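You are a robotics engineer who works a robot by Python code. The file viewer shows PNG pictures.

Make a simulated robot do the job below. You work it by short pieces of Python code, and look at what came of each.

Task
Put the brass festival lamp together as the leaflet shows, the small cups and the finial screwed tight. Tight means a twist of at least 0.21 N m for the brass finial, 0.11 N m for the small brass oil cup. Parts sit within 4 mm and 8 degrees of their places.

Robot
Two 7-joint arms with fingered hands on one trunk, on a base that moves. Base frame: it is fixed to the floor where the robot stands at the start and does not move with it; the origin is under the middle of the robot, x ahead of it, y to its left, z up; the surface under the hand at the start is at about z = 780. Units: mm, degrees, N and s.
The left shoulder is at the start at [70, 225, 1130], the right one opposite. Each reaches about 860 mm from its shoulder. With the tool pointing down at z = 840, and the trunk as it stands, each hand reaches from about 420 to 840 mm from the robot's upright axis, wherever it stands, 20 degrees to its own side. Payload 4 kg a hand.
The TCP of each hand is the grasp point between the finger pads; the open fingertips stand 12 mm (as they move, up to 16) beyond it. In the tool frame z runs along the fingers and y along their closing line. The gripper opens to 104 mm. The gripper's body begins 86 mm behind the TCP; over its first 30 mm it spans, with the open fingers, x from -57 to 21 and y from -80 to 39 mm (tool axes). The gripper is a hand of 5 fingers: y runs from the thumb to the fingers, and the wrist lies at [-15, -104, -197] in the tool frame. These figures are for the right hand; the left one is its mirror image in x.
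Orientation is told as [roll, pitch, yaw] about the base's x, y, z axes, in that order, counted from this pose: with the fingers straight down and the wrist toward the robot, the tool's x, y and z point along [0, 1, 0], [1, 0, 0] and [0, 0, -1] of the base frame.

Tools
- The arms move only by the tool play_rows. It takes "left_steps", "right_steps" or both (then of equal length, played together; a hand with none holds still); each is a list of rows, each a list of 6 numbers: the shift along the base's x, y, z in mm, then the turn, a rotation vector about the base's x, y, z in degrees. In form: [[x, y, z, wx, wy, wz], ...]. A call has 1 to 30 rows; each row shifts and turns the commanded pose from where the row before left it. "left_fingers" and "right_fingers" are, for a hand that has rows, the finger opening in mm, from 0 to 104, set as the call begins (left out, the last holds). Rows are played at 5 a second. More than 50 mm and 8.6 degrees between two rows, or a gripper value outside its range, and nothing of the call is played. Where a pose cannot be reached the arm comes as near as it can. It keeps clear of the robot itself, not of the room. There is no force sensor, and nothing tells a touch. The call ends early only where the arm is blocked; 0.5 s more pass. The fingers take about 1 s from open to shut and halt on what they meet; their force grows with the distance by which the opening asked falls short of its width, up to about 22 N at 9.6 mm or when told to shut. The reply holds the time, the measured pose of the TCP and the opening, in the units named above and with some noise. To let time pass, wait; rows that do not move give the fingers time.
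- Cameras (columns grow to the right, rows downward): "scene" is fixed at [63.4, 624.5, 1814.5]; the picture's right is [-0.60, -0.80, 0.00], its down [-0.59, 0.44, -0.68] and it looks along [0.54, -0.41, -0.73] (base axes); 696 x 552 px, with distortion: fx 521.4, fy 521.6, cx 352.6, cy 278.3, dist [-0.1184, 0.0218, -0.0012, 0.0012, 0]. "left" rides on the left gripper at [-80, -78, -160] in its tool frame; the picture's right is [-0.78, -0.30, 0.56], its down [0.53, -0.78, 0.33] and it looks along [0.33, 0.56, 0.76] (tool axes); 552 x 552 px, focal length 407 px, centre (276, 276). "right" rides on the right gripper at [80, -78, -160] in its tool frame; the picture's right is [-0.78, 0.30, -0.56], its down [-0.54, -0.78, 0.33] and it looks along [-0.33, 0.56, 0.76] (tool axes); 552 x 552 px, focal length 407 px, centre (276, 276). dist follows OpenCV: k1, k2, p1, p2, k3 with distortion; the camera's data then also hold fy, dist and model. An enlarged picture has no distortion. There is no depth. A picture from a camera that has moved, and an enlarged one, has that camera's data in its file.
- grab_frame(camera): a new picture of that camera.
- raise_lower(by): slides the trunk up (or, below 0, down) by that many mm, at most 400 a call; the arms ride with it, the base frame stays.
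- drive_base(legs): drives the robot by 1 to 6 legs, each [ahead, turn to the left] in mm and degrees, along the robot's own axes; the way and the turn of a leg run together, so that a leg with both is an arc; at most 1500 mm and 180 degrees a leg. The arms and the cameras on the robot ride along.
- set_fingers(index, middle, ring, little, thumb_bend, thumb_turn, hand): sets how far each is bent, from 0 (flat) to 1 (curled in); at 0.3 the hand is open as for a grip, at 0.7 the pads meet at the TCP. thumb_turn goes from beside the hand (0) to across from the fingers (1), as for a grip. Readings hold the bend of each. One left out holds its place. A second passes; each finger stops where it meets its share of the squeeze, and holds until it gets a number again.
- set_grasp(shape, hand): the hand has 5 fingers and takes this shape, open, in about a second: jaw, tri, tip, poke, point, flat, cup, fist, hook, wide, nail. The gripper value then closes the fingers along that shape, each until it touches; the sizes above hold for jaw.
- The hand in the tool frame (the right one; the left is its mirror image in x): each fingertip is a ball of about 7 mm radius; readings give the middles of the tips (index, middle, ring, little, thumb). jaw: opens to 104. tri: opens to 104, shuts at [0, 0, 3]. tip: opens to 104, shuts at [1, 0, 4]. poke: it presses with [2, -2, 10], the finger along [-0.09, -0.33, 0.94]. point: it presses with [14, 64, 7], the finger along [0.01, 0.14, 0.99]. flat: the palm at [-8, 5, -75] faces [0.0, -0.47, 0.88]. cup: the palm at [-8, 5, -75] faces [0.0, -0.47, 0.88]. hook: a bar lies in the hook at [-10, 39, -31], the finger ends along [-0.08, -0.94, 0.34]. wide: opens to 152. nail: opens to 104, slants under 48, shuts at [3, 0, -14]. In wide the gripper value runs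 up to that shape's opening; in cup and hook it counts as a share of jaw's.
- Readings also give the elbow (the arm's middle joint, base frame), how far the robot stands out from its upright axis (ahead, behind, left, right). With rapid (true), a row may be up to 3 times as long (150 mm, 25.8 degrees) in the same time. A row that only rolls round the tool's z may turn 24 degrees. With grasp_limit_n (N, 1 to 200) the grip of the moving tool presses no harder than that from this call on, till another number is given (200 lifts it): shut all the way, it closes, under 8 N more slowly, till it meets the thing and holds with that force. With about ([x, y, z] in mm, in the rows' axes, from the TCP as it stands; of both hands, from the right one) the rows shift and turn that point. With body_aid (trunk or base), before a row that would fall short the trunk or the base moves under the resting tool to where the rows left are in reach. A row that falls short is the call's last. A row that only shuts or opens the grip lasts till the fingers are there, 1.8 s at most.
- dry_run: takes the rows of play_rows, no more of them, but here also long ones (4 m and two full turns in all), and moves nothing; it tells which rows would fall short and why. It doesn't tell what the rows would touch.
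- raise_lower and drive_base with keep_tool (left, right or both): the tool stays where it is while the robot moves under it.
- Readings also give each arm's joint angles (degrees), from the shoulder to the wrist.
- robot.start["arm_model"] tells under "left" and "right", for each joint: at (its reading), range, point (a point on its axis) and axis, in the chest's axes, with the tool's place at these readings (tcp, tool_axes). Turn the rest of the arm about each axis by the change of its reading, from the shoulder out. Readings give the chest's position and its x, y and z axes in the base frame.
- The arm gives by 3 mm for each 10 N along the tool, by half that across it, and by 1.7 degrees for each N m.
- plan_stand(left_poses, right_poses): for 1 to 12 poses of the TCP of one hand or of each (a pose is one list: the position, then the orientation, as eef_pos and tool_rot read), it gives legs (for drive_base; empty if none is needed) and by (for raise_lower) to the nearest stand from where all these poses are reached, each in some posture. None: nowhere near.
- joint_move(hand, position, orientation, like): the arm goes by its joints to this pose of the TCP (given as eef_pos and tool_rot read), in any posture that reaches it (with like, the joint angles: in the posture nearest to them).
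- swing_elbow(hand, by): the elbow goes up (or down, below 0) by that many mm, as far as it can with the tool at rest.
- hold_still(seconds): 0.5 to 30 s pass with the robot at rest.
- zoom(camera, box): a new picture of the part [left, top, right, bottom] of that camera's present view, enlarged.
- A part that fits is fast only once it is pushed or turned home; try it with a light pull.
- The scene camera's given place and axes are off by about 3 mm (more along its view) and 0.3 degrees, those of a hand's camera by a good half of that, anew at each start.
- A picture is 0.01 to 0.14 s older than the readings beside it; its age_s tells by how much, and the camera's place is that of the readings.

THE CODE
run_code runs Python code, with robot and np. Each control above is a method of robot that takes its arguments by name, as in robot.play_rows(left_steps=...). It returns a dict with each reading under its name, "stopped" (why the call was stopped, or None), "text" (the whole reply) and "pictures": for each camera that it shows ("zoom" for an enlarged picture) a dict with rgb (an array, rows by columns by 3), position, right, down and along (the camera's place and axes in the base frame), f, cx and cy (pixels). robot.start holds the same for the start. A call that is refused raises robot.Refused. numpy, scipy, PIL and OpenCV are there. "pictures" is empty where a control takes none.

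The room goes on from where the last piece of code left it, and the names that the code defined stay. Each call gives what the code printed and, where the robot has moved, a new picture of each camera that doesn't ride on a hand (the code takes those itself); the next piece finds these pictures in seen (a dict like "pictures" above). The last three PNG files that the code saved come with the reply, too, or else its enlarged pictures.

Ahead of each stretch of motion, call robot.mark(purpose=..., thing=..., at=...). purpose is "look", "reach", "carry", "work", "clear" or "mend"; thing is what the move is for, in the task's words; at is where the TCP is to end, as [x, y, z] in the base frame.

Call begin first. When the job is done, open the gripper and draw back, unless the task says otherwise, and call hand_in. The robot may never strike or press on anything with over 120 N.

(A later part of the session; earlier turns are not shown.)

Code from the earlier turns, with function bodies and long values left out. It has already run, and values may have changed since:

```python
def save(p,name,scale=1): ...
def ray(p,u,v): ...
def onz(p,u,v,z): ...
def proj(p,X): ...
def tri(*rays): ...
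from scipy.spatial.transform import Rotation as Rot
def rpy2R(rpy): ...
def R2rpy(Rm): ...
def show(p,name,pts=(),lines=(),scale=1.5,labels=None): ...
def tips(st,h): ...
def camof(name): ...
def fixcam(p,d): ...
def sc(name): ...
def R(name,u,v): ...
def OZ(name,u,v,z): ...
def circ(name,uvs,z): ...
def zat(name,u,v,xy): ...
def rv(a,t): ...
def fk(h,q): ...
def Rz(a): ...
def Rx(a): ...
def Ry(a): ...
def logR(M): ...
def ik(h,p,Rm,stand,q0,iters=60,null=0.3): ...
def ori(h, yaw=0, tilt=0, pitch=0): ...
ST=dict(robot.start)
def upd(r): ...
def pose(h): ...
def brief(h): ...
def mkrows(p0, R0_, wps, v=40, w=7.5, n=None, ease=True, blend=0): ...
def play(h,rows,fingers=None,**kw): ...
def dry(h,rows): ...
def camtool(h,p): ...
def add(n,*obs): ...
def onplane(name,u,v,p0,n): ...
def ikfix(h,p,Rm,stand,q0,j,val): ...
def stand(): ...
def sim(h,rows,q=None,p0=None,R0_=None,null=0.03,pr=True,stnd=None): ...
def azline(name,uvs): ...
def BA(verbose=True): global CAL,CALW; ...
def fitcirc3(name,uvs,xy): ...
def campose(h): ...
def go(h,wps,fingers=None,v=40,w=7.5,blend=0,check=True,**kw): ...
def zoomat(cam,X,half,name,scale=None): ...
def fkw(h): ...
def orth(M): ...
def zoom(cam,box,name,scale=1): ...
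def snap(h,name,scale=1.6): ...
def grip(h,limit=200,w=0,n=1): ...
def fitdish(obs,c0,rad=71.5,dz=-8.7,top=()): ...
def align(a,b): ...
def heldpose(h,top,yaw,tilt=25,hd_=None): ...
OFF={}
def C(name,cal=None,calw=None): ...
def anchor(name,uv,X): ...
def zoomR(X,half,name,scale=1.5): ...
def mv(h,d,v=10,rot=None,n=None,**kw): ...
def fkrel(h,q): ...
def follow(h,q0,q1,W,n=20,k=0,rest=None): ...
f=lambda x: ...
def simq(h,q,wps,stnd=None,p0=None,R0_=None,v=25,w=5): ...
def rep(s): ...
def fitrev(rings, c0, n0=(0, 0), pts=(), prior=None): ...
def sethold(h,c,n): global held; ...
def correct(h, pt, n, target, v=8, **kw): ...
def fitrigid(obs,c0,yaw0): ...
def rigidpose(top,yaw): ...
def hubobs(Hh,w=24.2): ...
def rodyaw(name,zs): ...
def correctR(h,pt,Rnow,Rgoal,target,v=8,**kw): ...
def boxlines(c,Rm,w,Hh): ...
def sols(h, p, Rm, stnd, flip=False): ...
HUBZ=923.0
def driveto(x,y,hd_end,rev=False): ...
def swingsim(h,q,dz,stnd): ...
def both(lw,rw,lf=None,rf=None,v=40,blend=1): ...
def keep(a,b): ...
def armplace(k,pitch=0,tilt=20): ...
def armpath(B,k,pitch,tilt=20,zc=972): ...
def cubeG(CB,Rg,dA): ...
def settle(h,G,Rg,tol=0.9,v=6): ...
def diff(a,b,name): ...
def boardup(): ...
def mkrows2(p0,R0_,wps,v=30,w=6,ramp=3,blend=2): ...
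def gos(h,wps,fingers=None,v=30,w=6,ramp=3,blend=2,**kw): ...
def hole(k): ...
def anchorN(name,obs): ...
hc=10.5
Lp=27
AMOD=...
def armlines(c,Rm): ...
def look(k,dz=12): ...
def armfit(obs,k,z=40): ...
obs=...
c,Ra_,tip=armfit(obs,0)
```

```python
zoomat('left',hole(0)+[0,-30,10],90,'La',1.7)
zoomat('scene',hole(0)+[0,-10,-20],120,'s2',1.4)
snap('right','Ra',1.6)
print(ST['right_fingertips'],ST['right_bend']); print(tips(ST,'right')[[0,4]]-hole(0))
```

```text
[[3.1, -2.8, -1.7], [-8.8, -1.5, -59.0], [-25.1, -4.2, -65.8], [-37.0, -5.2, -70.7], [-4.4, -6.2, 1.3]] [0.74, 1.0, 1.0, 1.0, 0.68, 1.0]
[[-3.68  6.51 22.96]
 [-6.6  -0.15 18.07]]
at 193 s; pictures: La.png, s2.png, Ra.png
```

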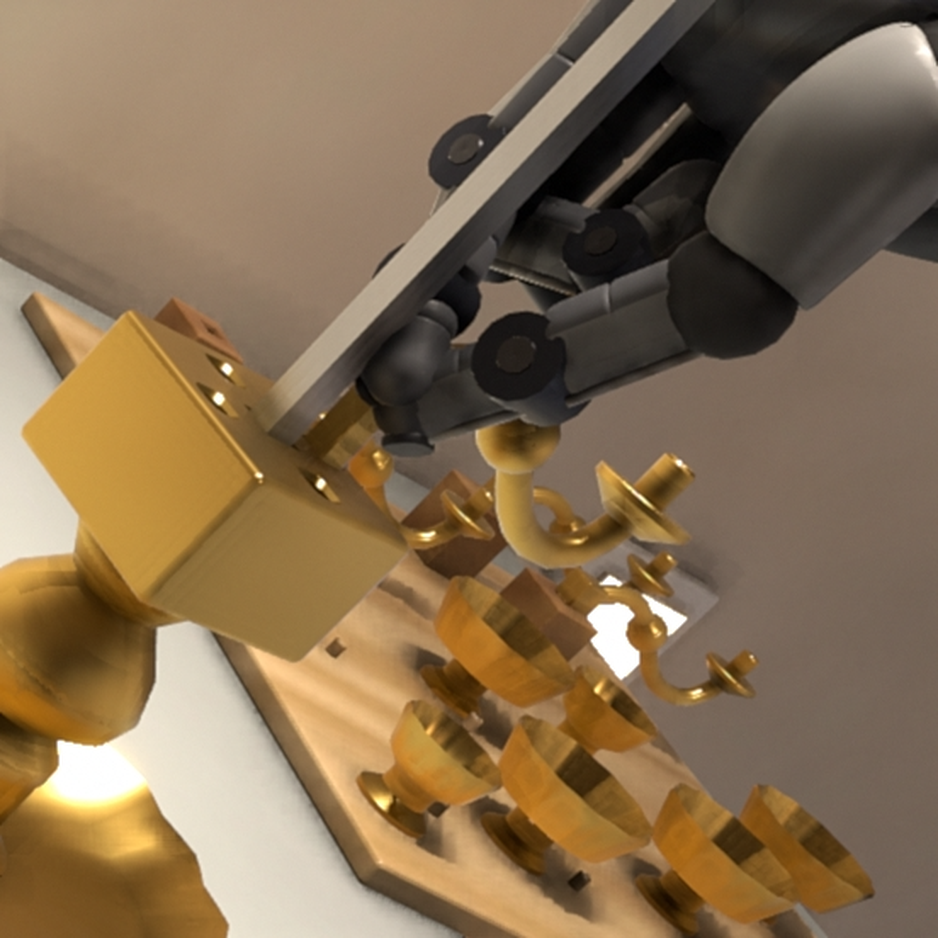

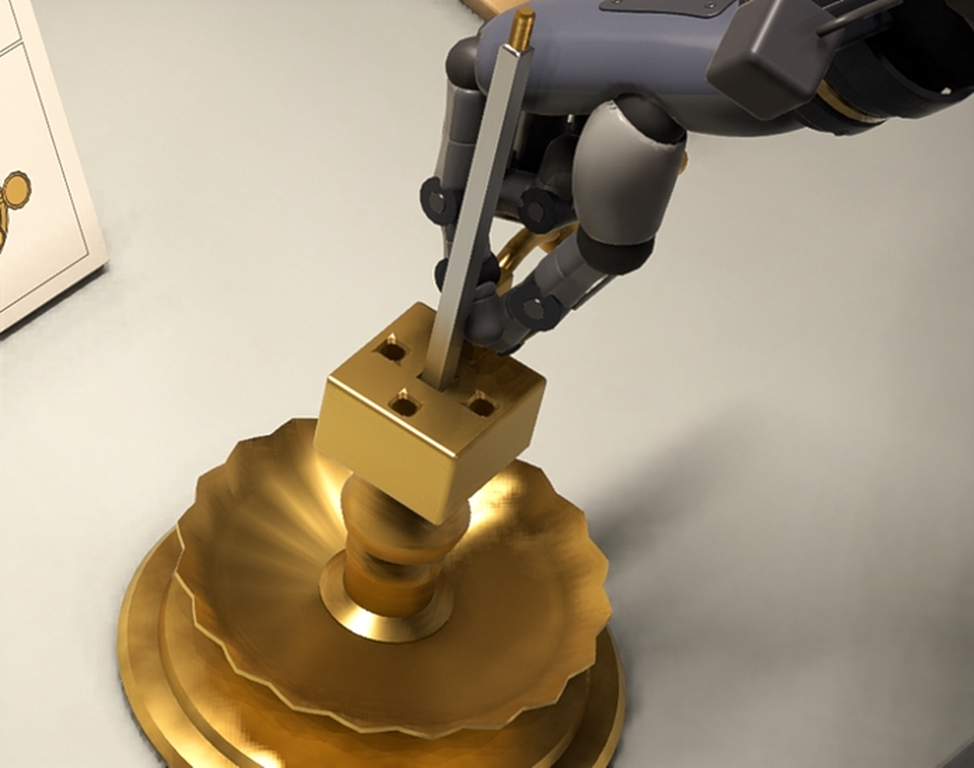

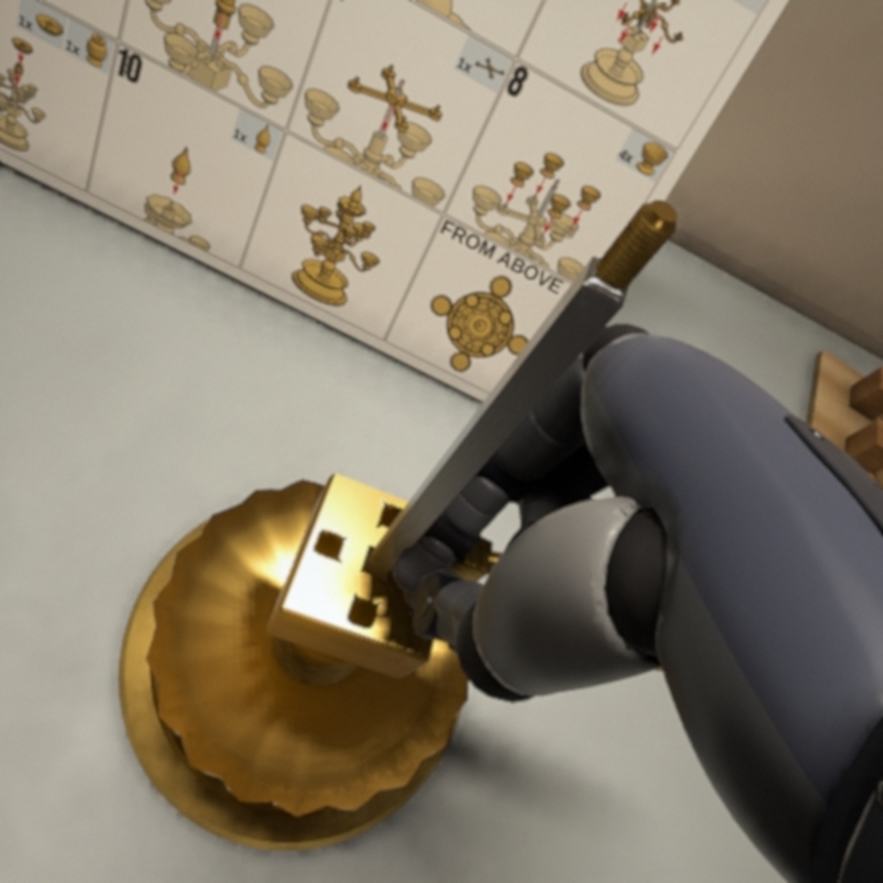

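```python
robot.mark(purpose='mend',thing='arm',at=[579,-134,950])
play('right',[[0,0.5,4,0,0,0],[0,0.5,4,0,0,0],[0,0,1,0,0,0],[0,0,0,0,0,0],[0,-1,3,0,0,0],[0,-2,4,0,0,0]],fingers=30); brief('right')
look(0,12)
```

```text
right t 194.7 [578.7, -134.0, 949.8] [14.8, 0.4, 3.8] w 29.7 q [70.8, 31.3, -92.3, 120.5, 31.1, -95.8, 124.3] el [638.4, -471.1, 1154.7]
at 195 s; pictures: scene, Lb.png, s3.png, Rb.png
```

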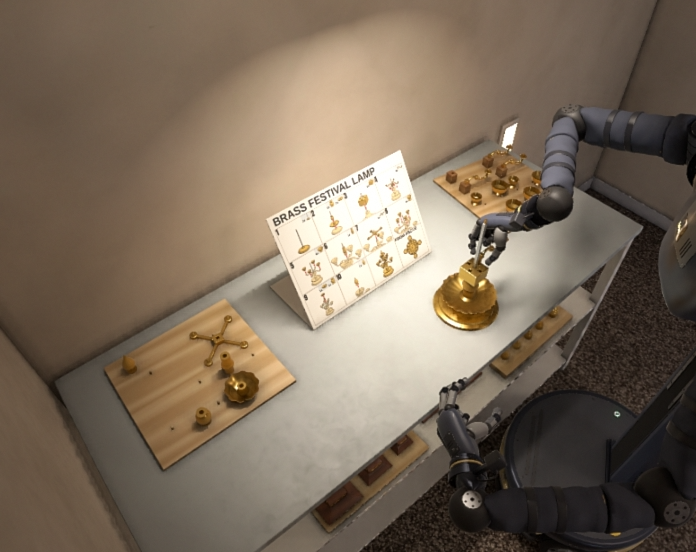

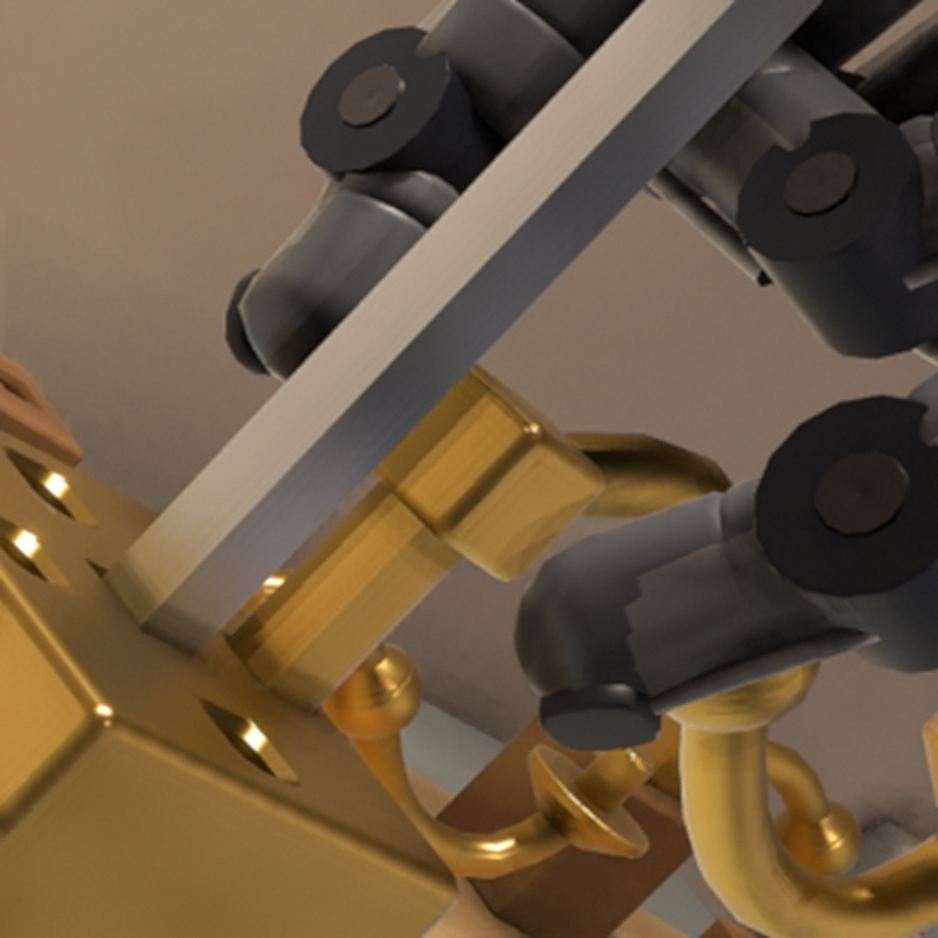

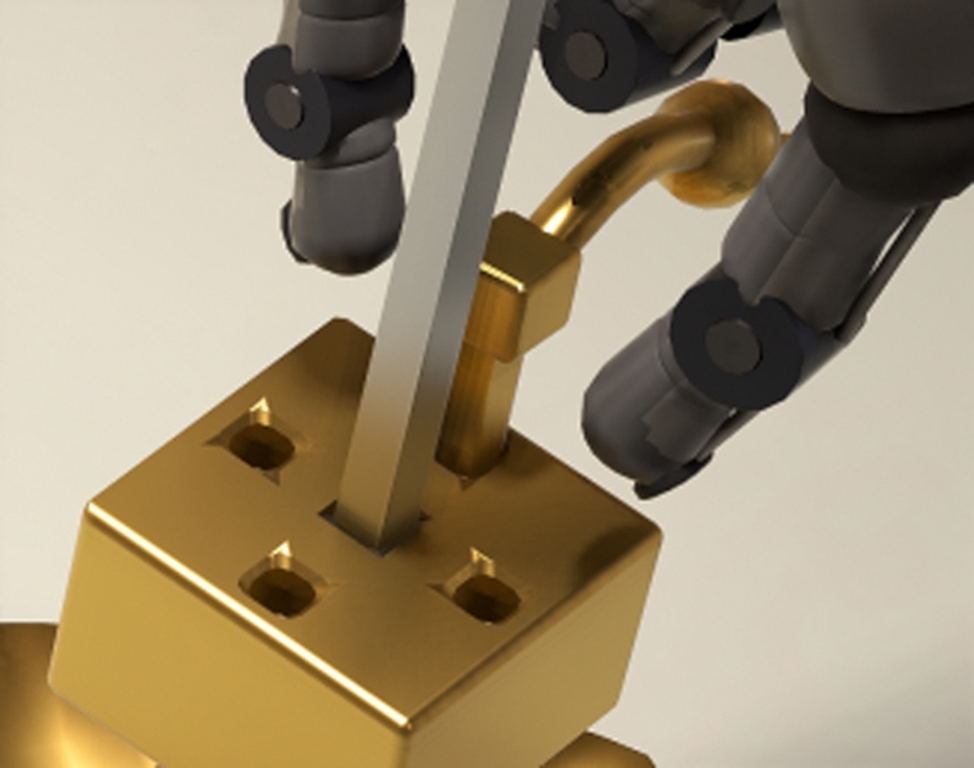

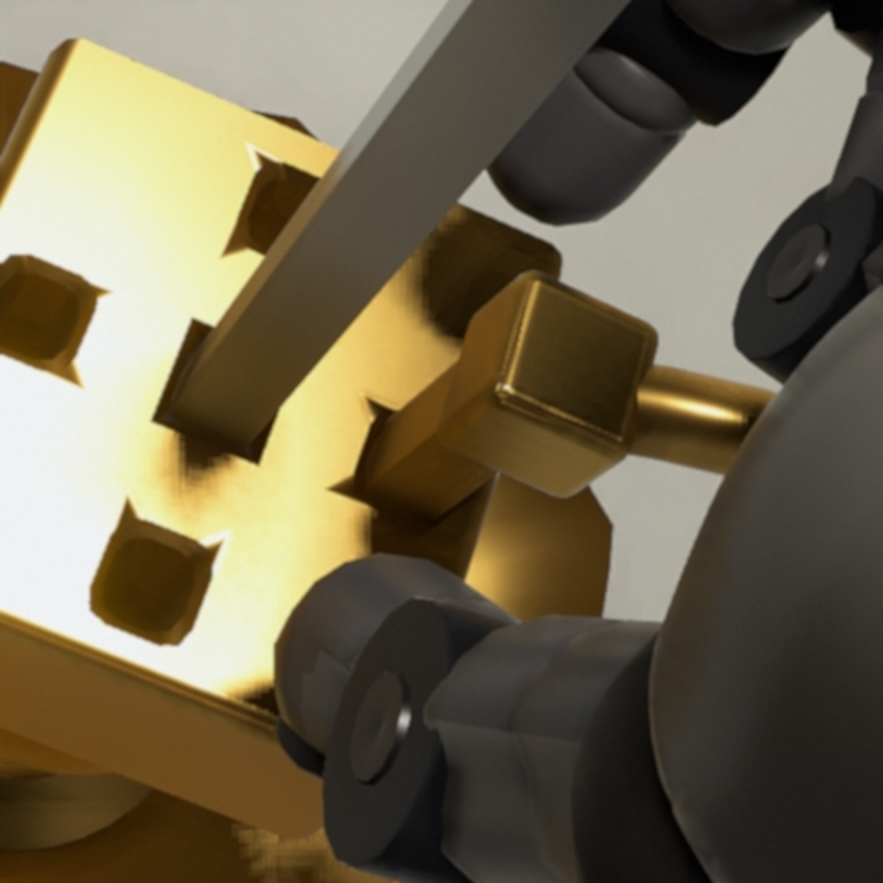

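```python
OFF['s3']=np.array([0,-0.3,0.2])
H1,H2,H3=[OZ('s3',*uv,HUBZ) for uv in[(261,444),(282,593),(486,593)]]
HC=(H1+H3)/2; HY=np.degrees(np.arctan2(*(H1-H3)[[1,0]])); print(HC,HY,np.linalg.norm(H1-H3)/2,H2-HC)
def hole(k): return HC+16.8*(Rz(HY+90*k-90)@[1,0,0])
anchorN('Lb',[((46,481),H1),((15,548),H2),((247,740),H3)])
anchorN('Rb',[((151,583),H3),((38,310),H2)])
def armfit(obs,k,z=40):
    c,Rm=fitrigid([(n,np.array(uv),AMOD[kk]) for n,uv,kk in obs],hole(k)+[0,0,z],90*k)
    tip=c+Rm@[0,0,-hc-Lp]; Rk=Rz(HY+90*k)
    print('top rel',(Rk.T@(c-hole(k))).round(1),'tip rel',(Rk.T@(tip-hole(k))).round(1),'rpy rel',Rot.from_matrix(Rk.T@Rm).as_euler('xyz',degrees=True).round(1)); return c,Rm,tip
obs=[('s3',(511,209),'t+-'),('s3',(582,252),'t--'),('s3',(521,290),'t-+'),('s3',(509,364),'b-+'),('s3',(568,321),'b--'),
('Lb',(532,430),'t-+'),('Lb',(605,481),'t--'),('Lb',(507,583),'b--'),('Lb',(442,535),'b-+'),('Lb',(376,472),'b++'),('Lb',(474,365),'t++'),
('Rb',(535,271),'t++'),('Rb',(657,327),'t+-'),('Rb',(628,448),'t--'),('Rb',(501,390),'t-+'),('Rb',(562,500),'b--'),('Rb',(441,440),'b-+')]
c,Ra_,tip=armfit(obs,0)
print(hole(0),c,pose('right')[0],tips(ST,'right')[[0,4]])
zoomat('left',hole(0)+[0,-40,15],80,'La',1.7); OFF['La']=OFF['Lb']
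zoomat('scene',hole(0)+[0,-40,15],70,'s2',1.4); OFF['s2']=OFF['s3']
show(C('La'),'o1',lines=armlines(c,Ra_),scale=1.7); show(C('s2'),'o3',lines=armlines(c,Ra_),scale=1.4)
show(C('Rb'),'o2',pts=tips(ST,'right')[[0,4]],lines=armlines(c,Ra_),scale=1.6)
```

```text
[ 575.88 -115.49  923.  ] 5.969571322559447 16.8280276254908 [-2.2  17.47 -0.  ]
Lb off [ 0.1 -0.3  1.1] spread 0.2
Rb off [-0.8  2.2 -0.3] spread 0.5
at [ 579.86 -136.63  951.55] rpy [3.43 5.55 4.16] res [-0.4  0.8 -0.3  0.5  0.1  0.5  0.1 -0.4 -0.1  0.3  0.1 -0.  -0.2 -0.1  0.8 -0.7  0.3 -0.8 -0.3 -1.1 -1.4 -0.1  0.4  0.6  0.2  0.8 -0.2  0.6  0.1  0.5  0.6
 -0.1  0.7  0.2]
top rel [ 1.8 -4.6 28.6] tip rel [-1.8 -2.3 -8.7] rpy rel [ 3.4  5.5 -1.8]
[ 577.62 -132.2   923.  ] [ 579.86 -136.63  951.55] [ 578.7 -134.   949.8] [[ 601.36 -131.56  945.34]
 [ 556.14 -134.1   947.43]]
at 195 s; pictures: o1.png, o3.png, o2.png
```

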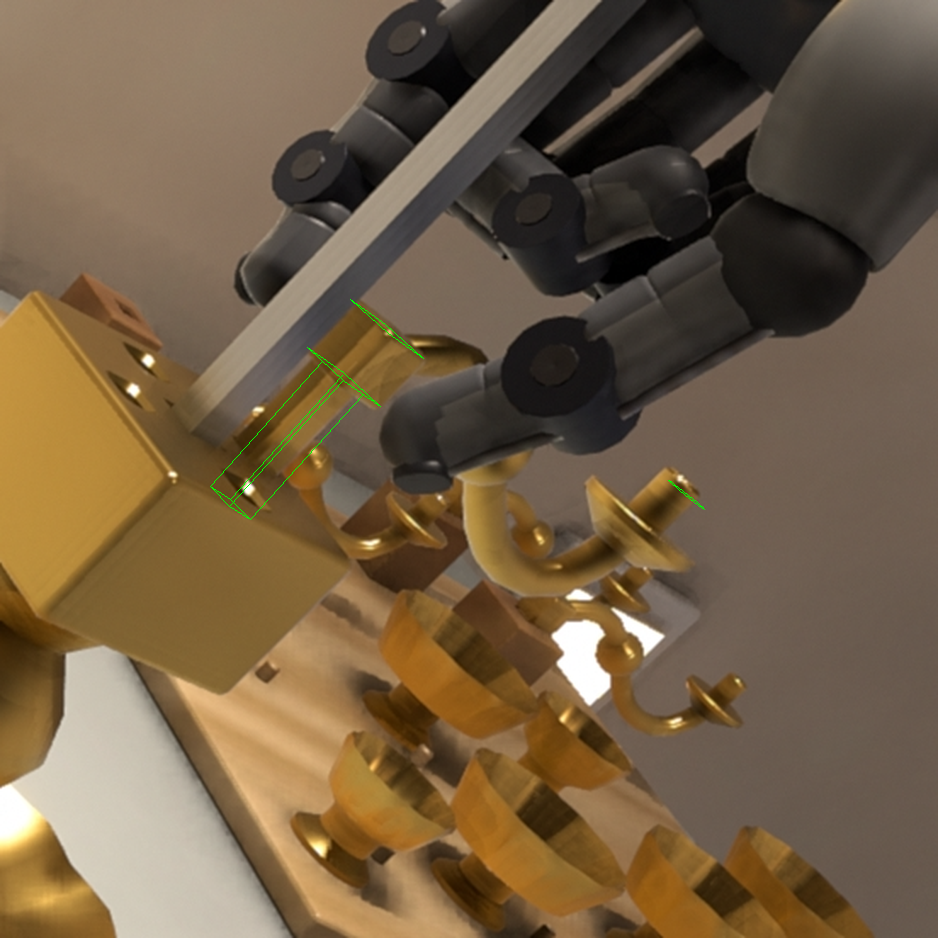

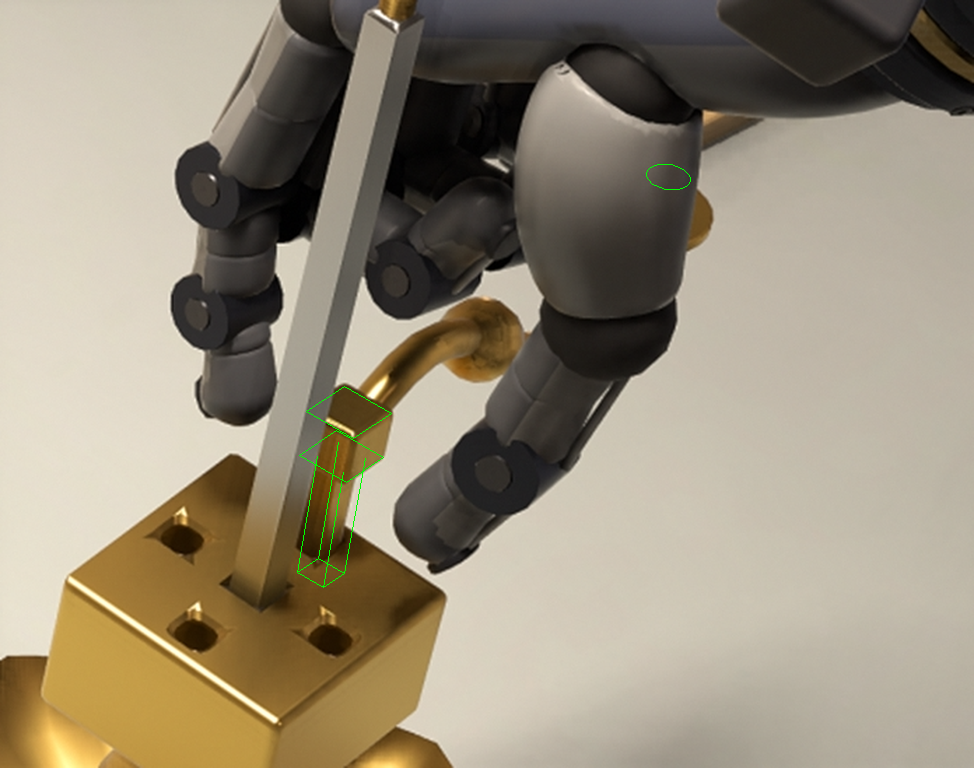

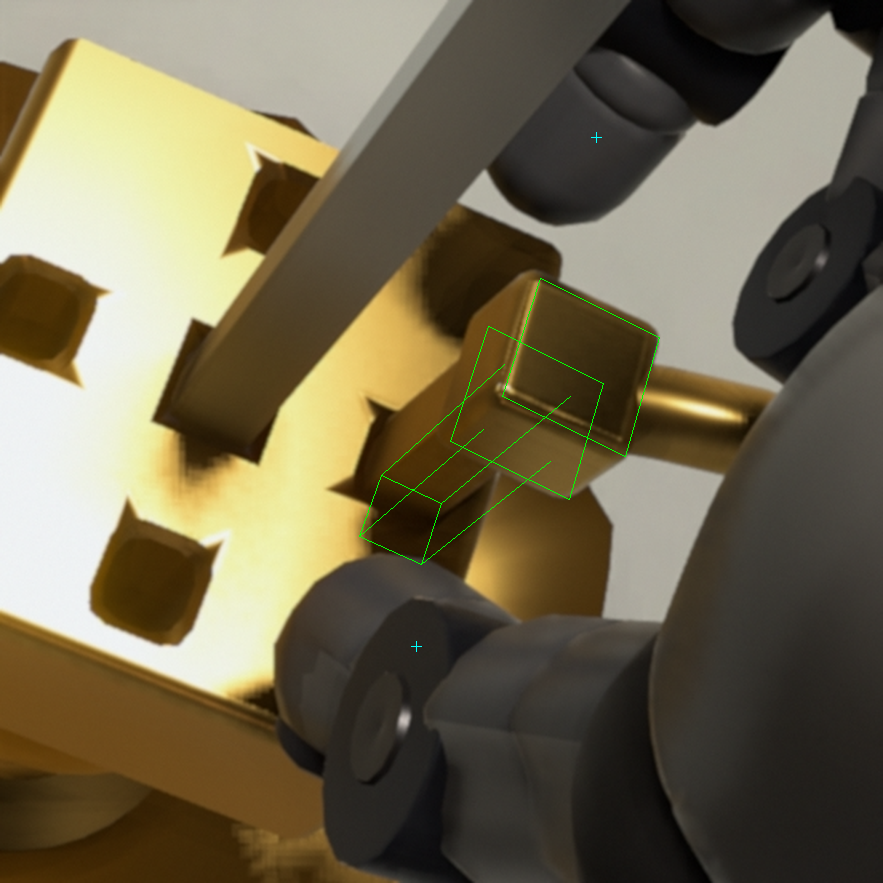

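```python
Ti,r1=tri(R('s3',347,223),R('Lb',298,318),R('Rb',556,158)); Tt,r2=tri(R('s3',638,424),R('Lb',581,630),R('Rb',364,643))
print(Ti,r1,Tt,r2); rd=tips(ST,'right')[[0,4]]; print(Ti-rd[0],Tt-rd[1]); print('mid',(Ti+Tt)/2,'cube centre',c+[0,0.5,-5.2], 'line yaw',np.degrees(np.arctan2(*(Ti-Tt)[[1,0]])))
print(ST['right_fingertips'])
```

```text
[ 599.29 -129.46  944.33] [1.01, 0.89, 0.8] [ 554.9  -131.35  945.7 ] [0.89, 0.46, 0.61]
[-2.07  2.1  -1.01] [-1.24  2.75 -1.73]
mid [ 577.09 -130.41  945.01] cube centre [ 579.86 -136.13  946.35] line yaw 2.4446268570077665
[[-0.2, 22.8, 4.4], [-8.9, -4.4, -47.3], [-24.6, -7.3, -55.9], [-35.9, -8.8, -61.0], [0.7, -22.5, 2.8]]
at 195 s; pictures: none, as the robot has not moved
```

```python
robot.mark(purpose='mend',thing='arm',at=[581.5,-140.3,951.4])
play('right',[[1.4,-3.2,0.8,0,0,1],[1.4,-3.2,0.8,0,0,1]],fingers=22); brief('right')
grip('right',16,0,2)
look(0,12)
```

```text
right t 195.5 [580.4, -139.8, 949.9] [14.8, 0.3, 5.5] w 20.2 q [71.0, 33.5, -92.4, 122.1, 31.0, -94.0, 122.5] el [638.7, -482.0, 1158.0]
right t 197.0 [580.6, -139.7, 949.4] [14.6, 0.4, 5.5] w 7.2 q [71.8, 33.4, -93.3, 121.9, 31.4, -93.6, 123.1] el [642.0, -480.9, 1160.3]
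[[4.2, 10.2, 4.0], [-8.0, -2.9, -53.8], [-25.0, -7.5, -60.9], [-35.9, -7.6, -66.8], [-0.5, -10.9, 2.9]] [0.67, 0.97, 0.99, 1.0, 0.67, 1.0]
at 197 s; pictures: scene, Lb.png, s3.png, Rb.png
```

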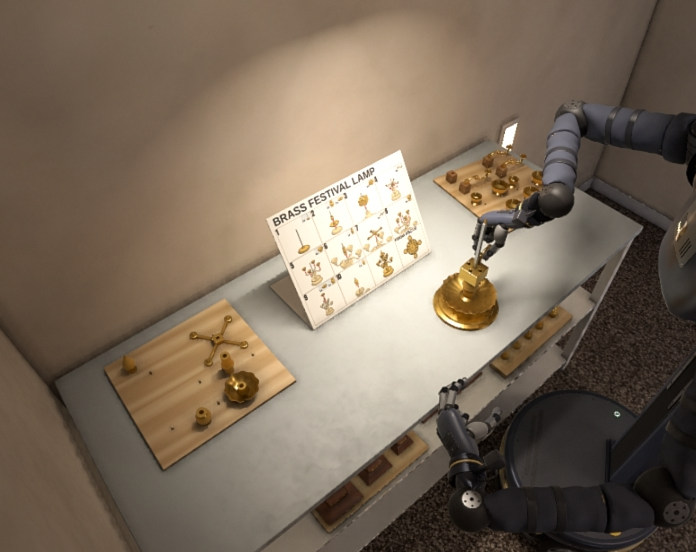

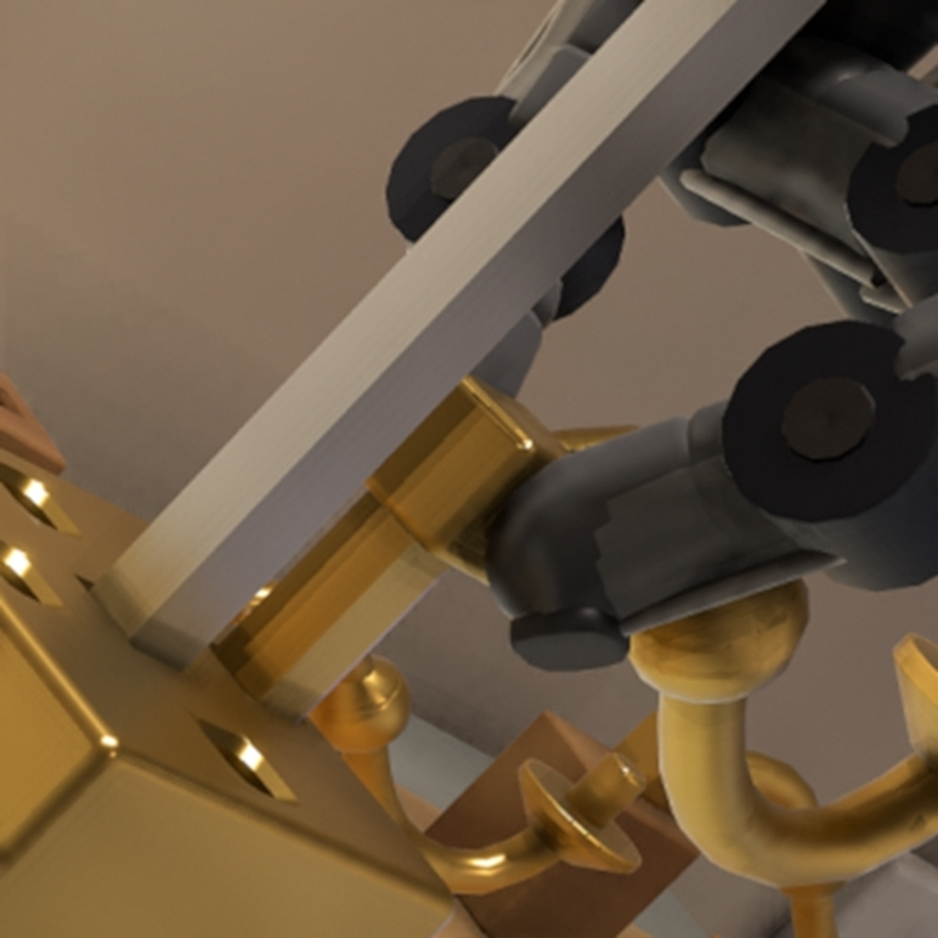

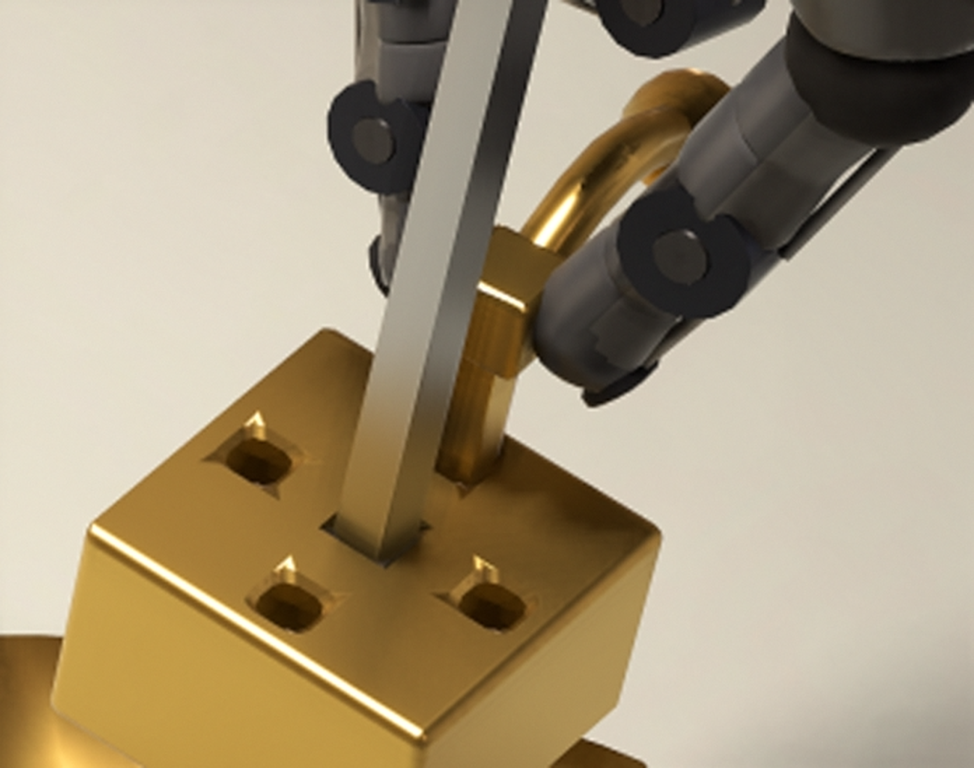

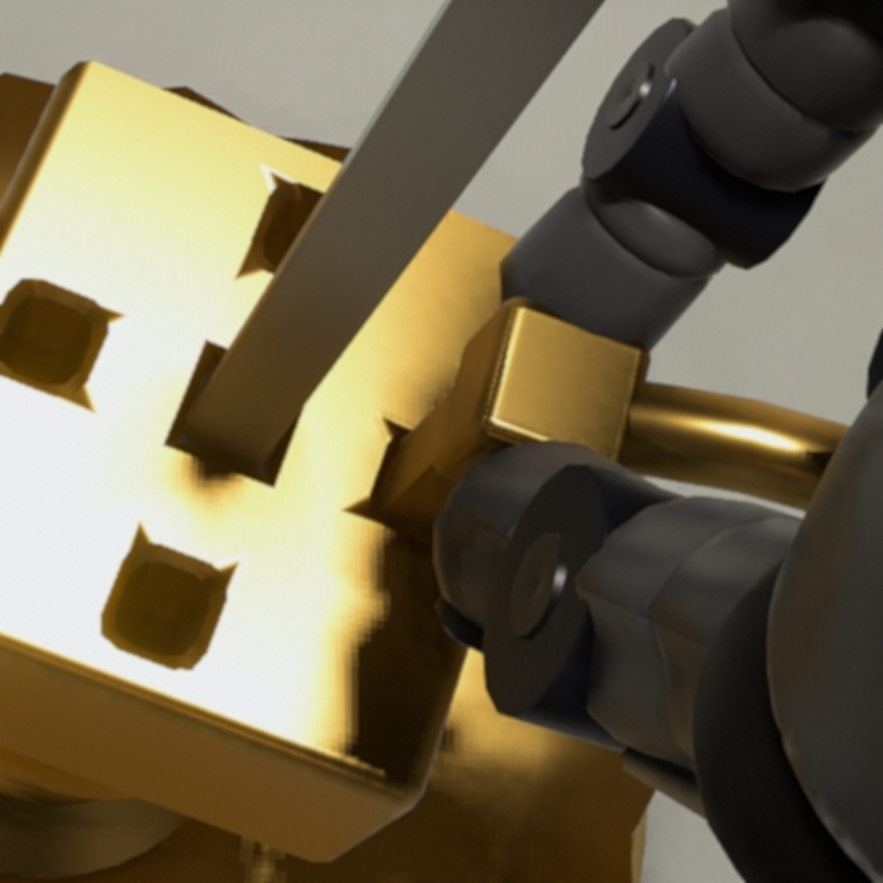

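```python
def hubfit(u1,u3,name='s3'):
    global HC,HY
    OFF[name]=np.array([0,-0.3,0.2]); H1,H3=[OZ(name,*uv,HUBZ) for uv in[u1,u3]]
    HC=(H1+H3)/2; HY=np.degrees(np.arctan2(*(H1-H3)[[1,0]])); print('hub',HC.round(1),round(HY,1),round(np.linalg.norm(H1-H3)/2,1))
hubfit((257,458),(490,603))
anchorN('Lb',[((27,490),hole(1)),((245,757),hole(3))])
anchorN('Rb',[((164,606),hole(3)),((48,337),hole(2))])
obs=[('s3',(499,225),'t+-'),('s3',(524,308),'t-+'),('s3',(513,379),'b-+'),
('Lb',(526,445),'t-+'),('Lb',(428,549),'b-+'),('Lb',(366,484),'b++'),('Lb',(466,379),'t++'),
('Rb',(514,299),'t++'),('Rb',(648,348),'t+-'),('Rb',(486,424),'t-+')]
c,Ra_,tip=armfit(obs,0); print(hole(0),c)
```

```text
hub [ 575.7 -115.3  923. ] 8.0 17.0
Lb off [-0.4 -0.9  1.5] spread 0.1
Rb off [0.6 0.9 0.2] spread 0.1
at [ 579.28 -135.25  951.82] rpy [-2.14  3.69  9.37] res [-0.   0.3 -0.1  0.9  0.2 -0.3 -0.   0.1  1.2 -0.3 -0.3 -1.2 -1.8 -0.7  0.7  0.7  0.3  0.6  0.   0.6]
top rel [ 0.7 -3.4 28.8] tip rel [-1.6 -4.9 -8.6] rpy rel [-2.1  3.7  1.3]
[ 578.06 -131.95  923.  ] [ 579.28 -135.25  951.82]
at 197 s; pictures: none, as the robot has not moved
```

```python
robot.mark(purpose='work',thing='arm into hub',at=[578.5,-135.3,945])
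play('right',[[-1.0,2.2,0,0,0,-2],[-1.0,2.2,0,0,0,-2],[0,0,-2,0,0,0],[0,0,-2,0,0,0]]); brief('right'); print(ST['right_fingertips'])
look(0,12)
```

```text
right t 198.1 [579.7, -137.0, 948.0] [15.0, -0.1, 1.6] w 7.3 q [70.8, 31.1, -92.8, 120.7, 30.8, -97.1, 126.5] el [637.2, -470.2, 1155.3]
[[4.2, 10.2, 4.0], [-7.9, -1.9, -59.1], [-23.9, -4.6, -65.7], [-36.2, -5.4, -70.5], [-0.2, -10.1, 1.6]]
at 198 s; pictures: scene, Lb.png, s3.png, Rb.png
```

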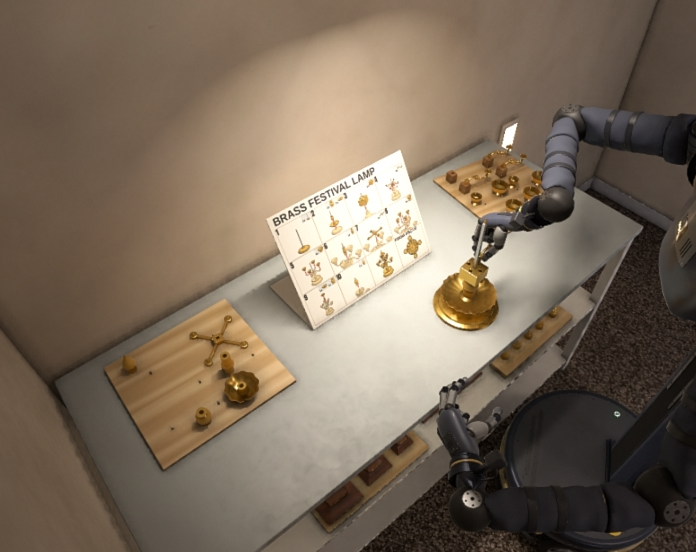

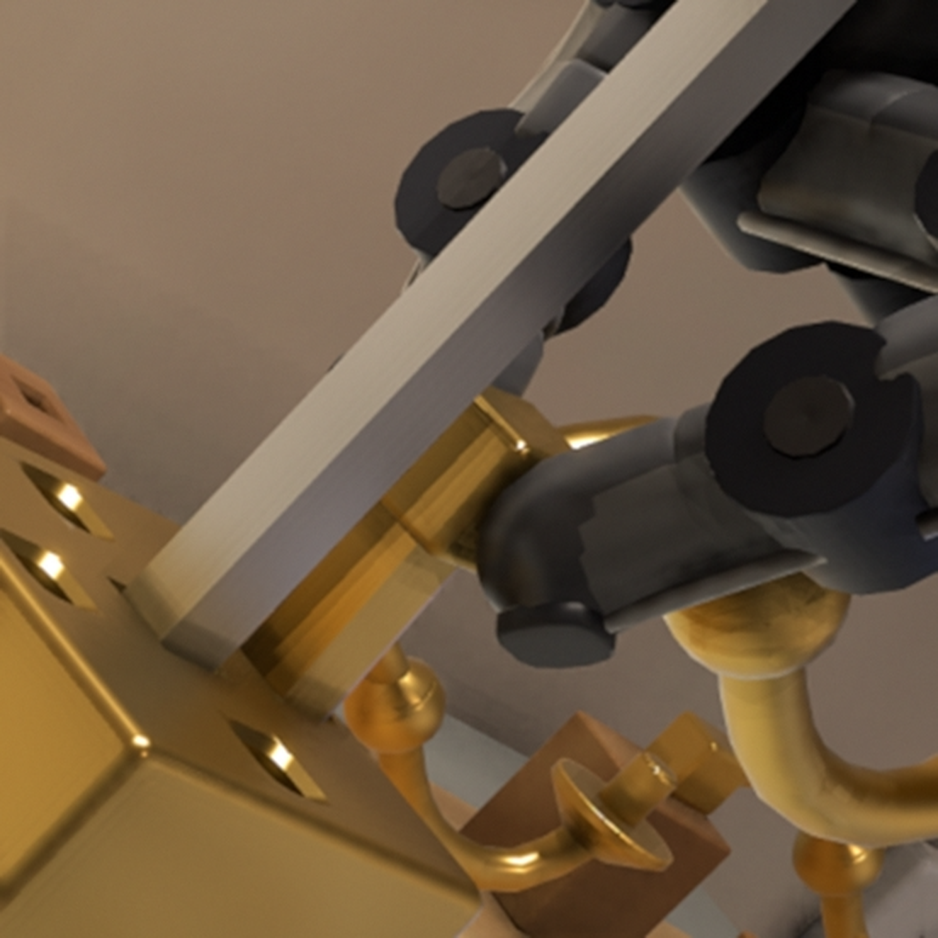

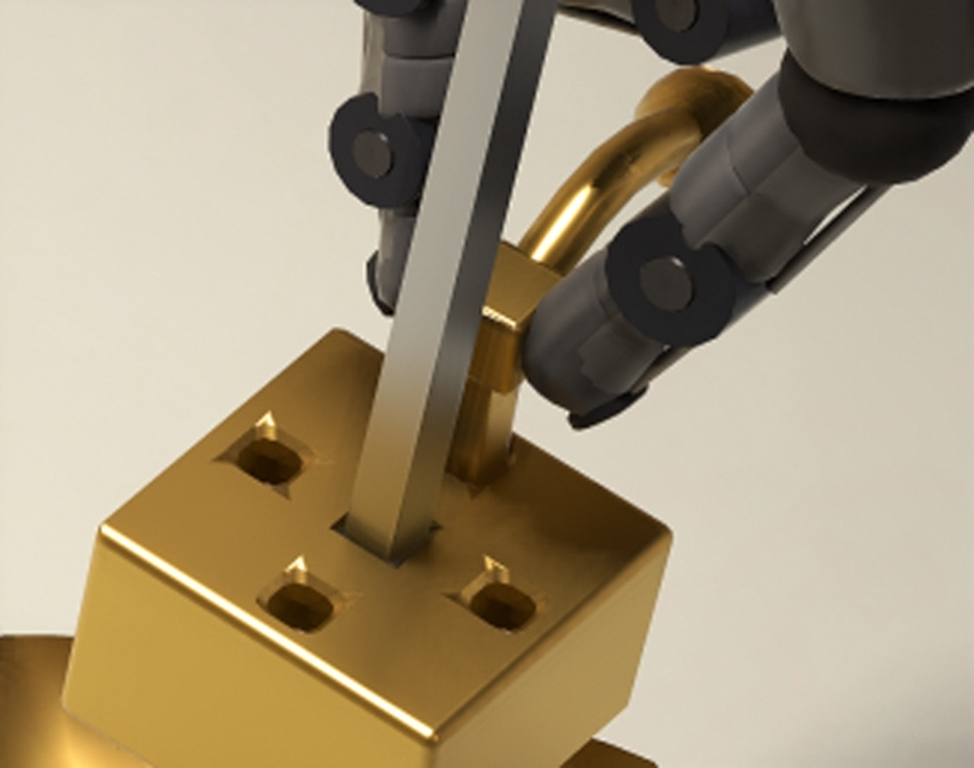

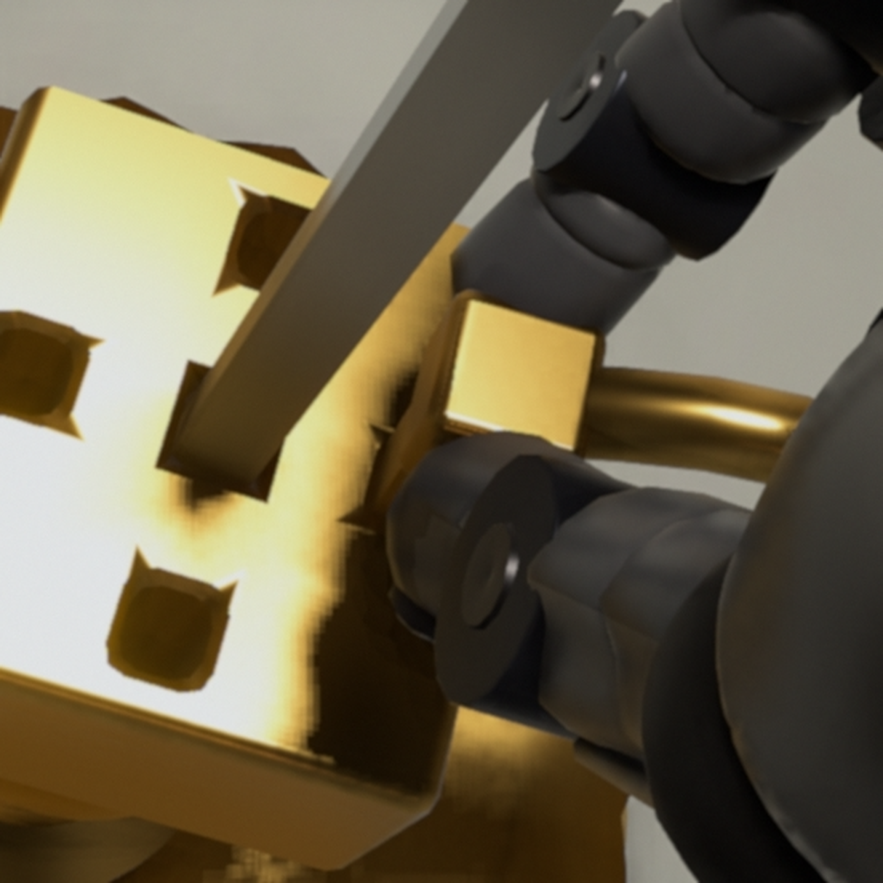

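```python
hubfit((267,458),(501,603))
anchorN('Lb',[((61,494),hole(1)),((40,565),hole(2)),((276,756),hole(3))])
anchorN('Rb',[((168,627),hole(3)),((32,367),hole(2))])
obs=[('s3',(517,327),'t-+'),('s3',(509,393),'b-+'),
('Lb',(522,446),'t-+'),('Lb',(430,550),'b-+'),('Lb',(476,396),'t++'),
('Rb',(467,291),'t++'),('Rb',(605,334),'t+-'),('Rb',(443,420),'t-+')]
c,Ra_,tip=armfit(obs,0); print(hole(0),c)
for n,o in [('t-+',[('s3',517,327),('Lb',522,446),('Rb',443,420)])]:
    X,r=tri(*[R(*x) for x in o]); print(n,(Rz(HY).T@(X-hole(0))).round(1),r)
```

```text
hub [ 575.7 -115.3  923. ] 8.2 17.0
Lb off [0.8 0.5 1.2] spread 0.2
Rb off [0.5 1.2 0.1] spread 0.1
at [ 578.41 -132.43  951.27] rpy [-2.09  0.82  8.56] res [ 0.4  0.9 -0.2  0.1  0.2  0.2  0.7 -0.6 -2.2 -2.2  0.8  0.8  0.3  0.6  0.3  0.8]
top rel [ 0.2 -0.5 28.3] tip rel [-0.3 -1.9 -9.2] rpy rel [-2.1  0.8  0.4]
[ 578.12 -131.94  923.  ] [ 578.41 -132.43  951.27]
t-+ [-4.6  4.8 28.3] [0.48, 0.39, 0.4]
at 198 s; pictures: none, as the robot has not moved
```

```python
play('right',[[0,0,-2,0,0,0]]*3); brief('right'); print(ST['right_fingertips'])
look(0,12)
```

```text
right t 198.9 [580.1, -137.1, 942.7] [15.0, -0.1, 1.6] w 7.3 q [70.2, 31.1, -93.2, 120.3, 30.1, -96.7, 126.6] el [636.7, -470.1, 1150.3]
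[[4.2, 10.2, 4.0], [-7.9, -1.9, -59.1], [-24.3, -4.1, -65.3], [-36.2, -5.4, -70.5], [1.2, -9.4, 2.1]]
at 199 s; pictures: scene, Lb.png, s3.png, Rb.png
```

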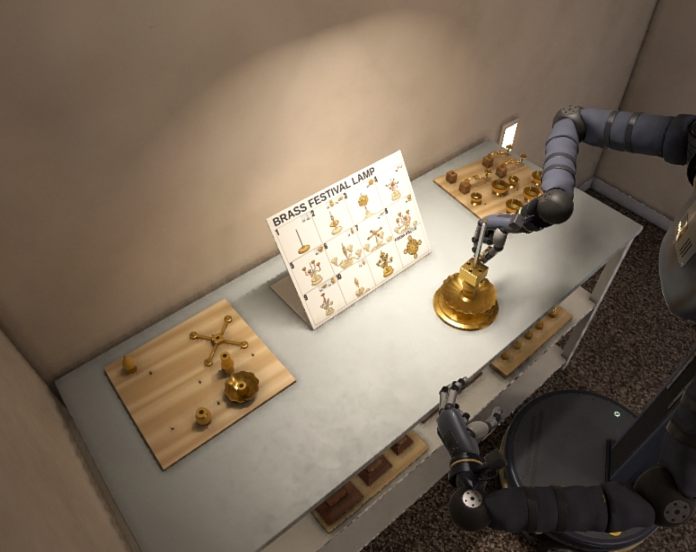

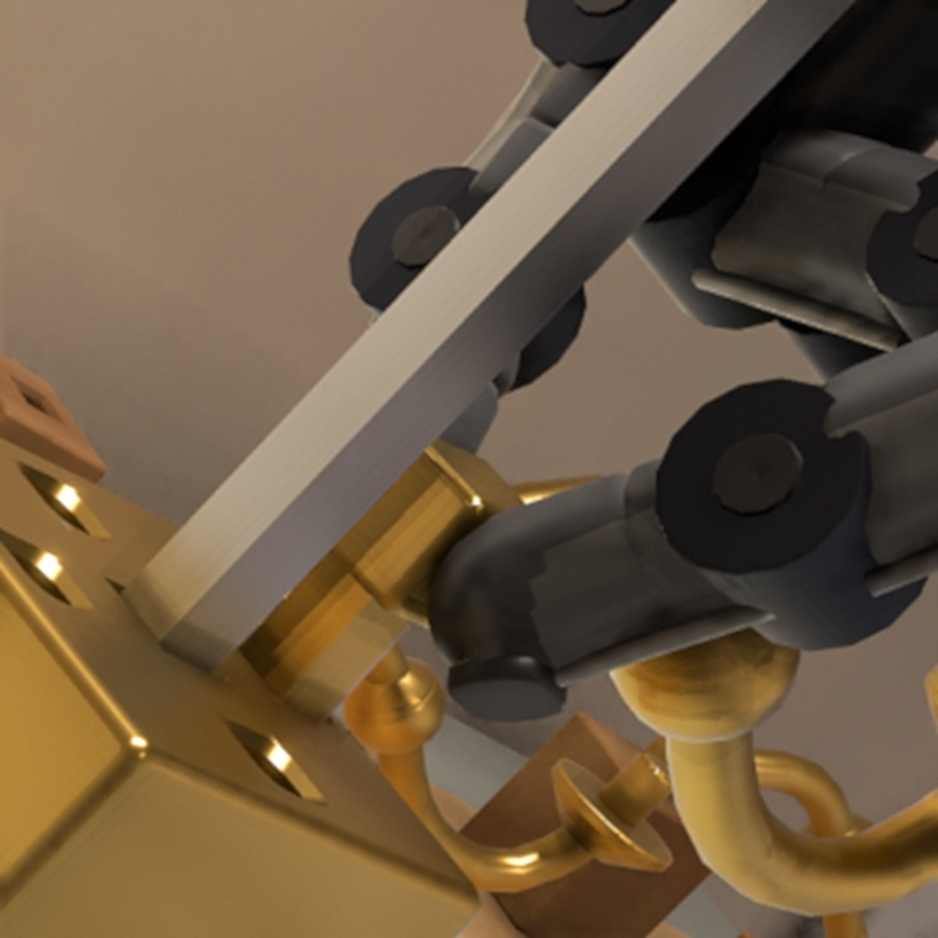

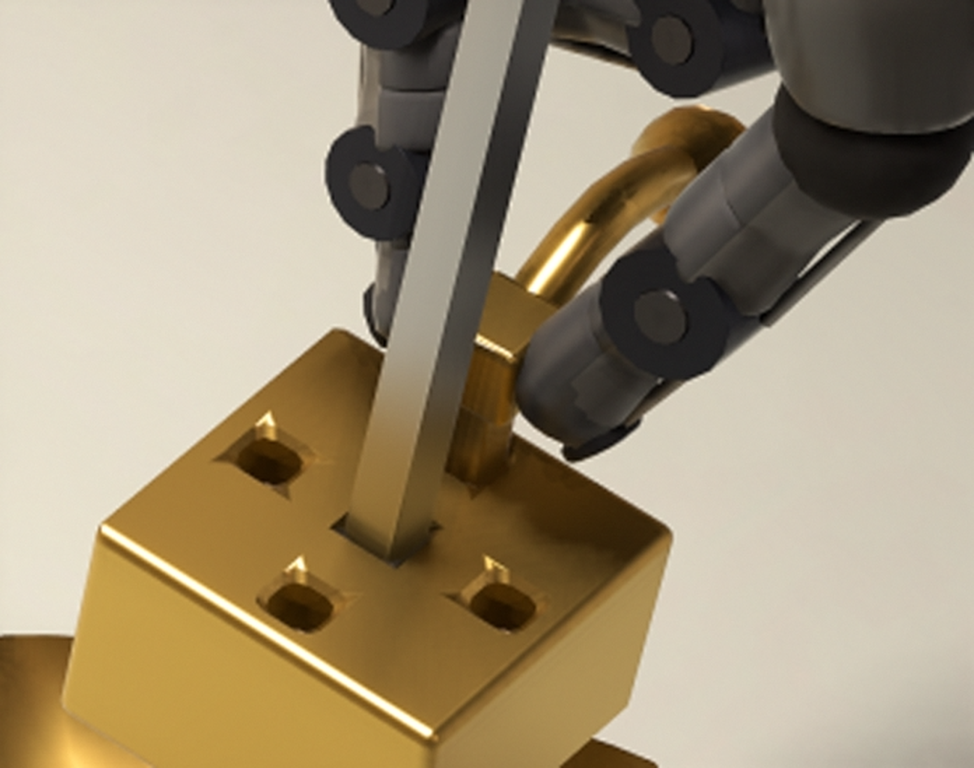

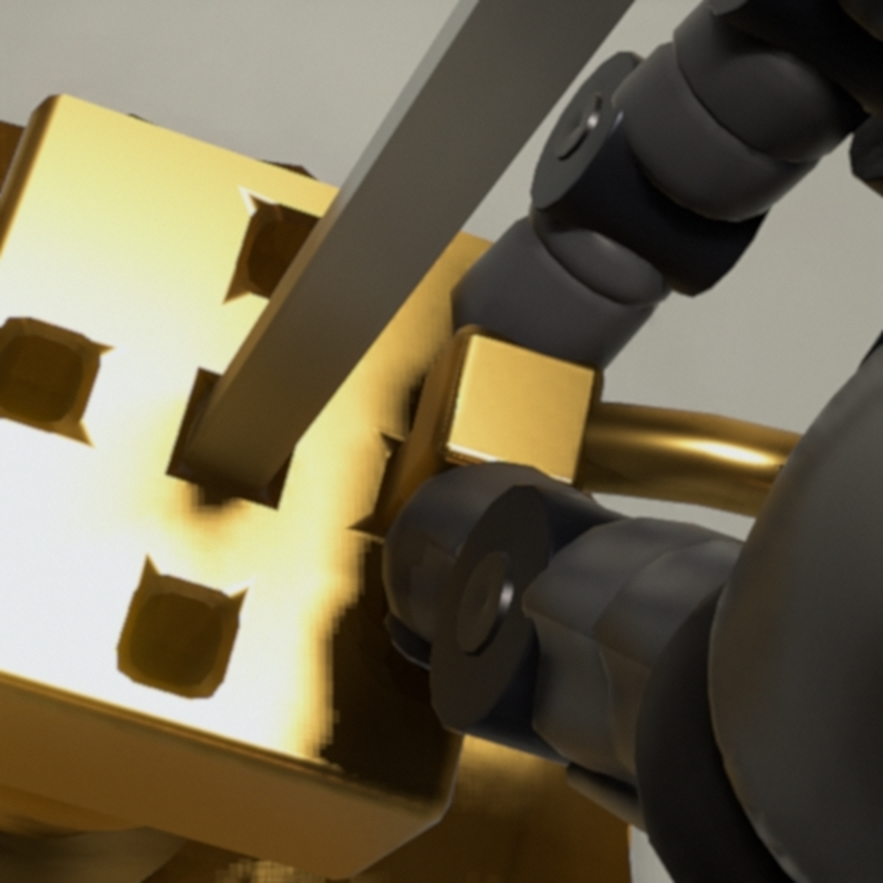

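```python
robot.mark(purpose='work',thing='arm into hub',at=[580,-137,931.5])
play('right',[[0,0,-3,0,0,0]]*3+[[0,0,-2,0,0,0]]); brief('right'); print(ST['right_fingertips'])
look(0,8)
```

```text
right t 200.1 [579.3, -137.3, 934.0] [15.0, -0.2, 1.6] w 7.4 q [69.1, 31.1, -93.7, 119.5, 28.7, -95.8, 126.7] el [634.1, -473.1, 1146.7]
[[4.2, 10.2, 4.0], [-7.9, -1.9, -59.1], [-24.3, -4.1, -65.3], [-36.2, -5.4, -70.5], [1.2, -9.7, 2.8]]
at 200 s; pictures: scene, Lb.png, s3.png, Rb.png
```

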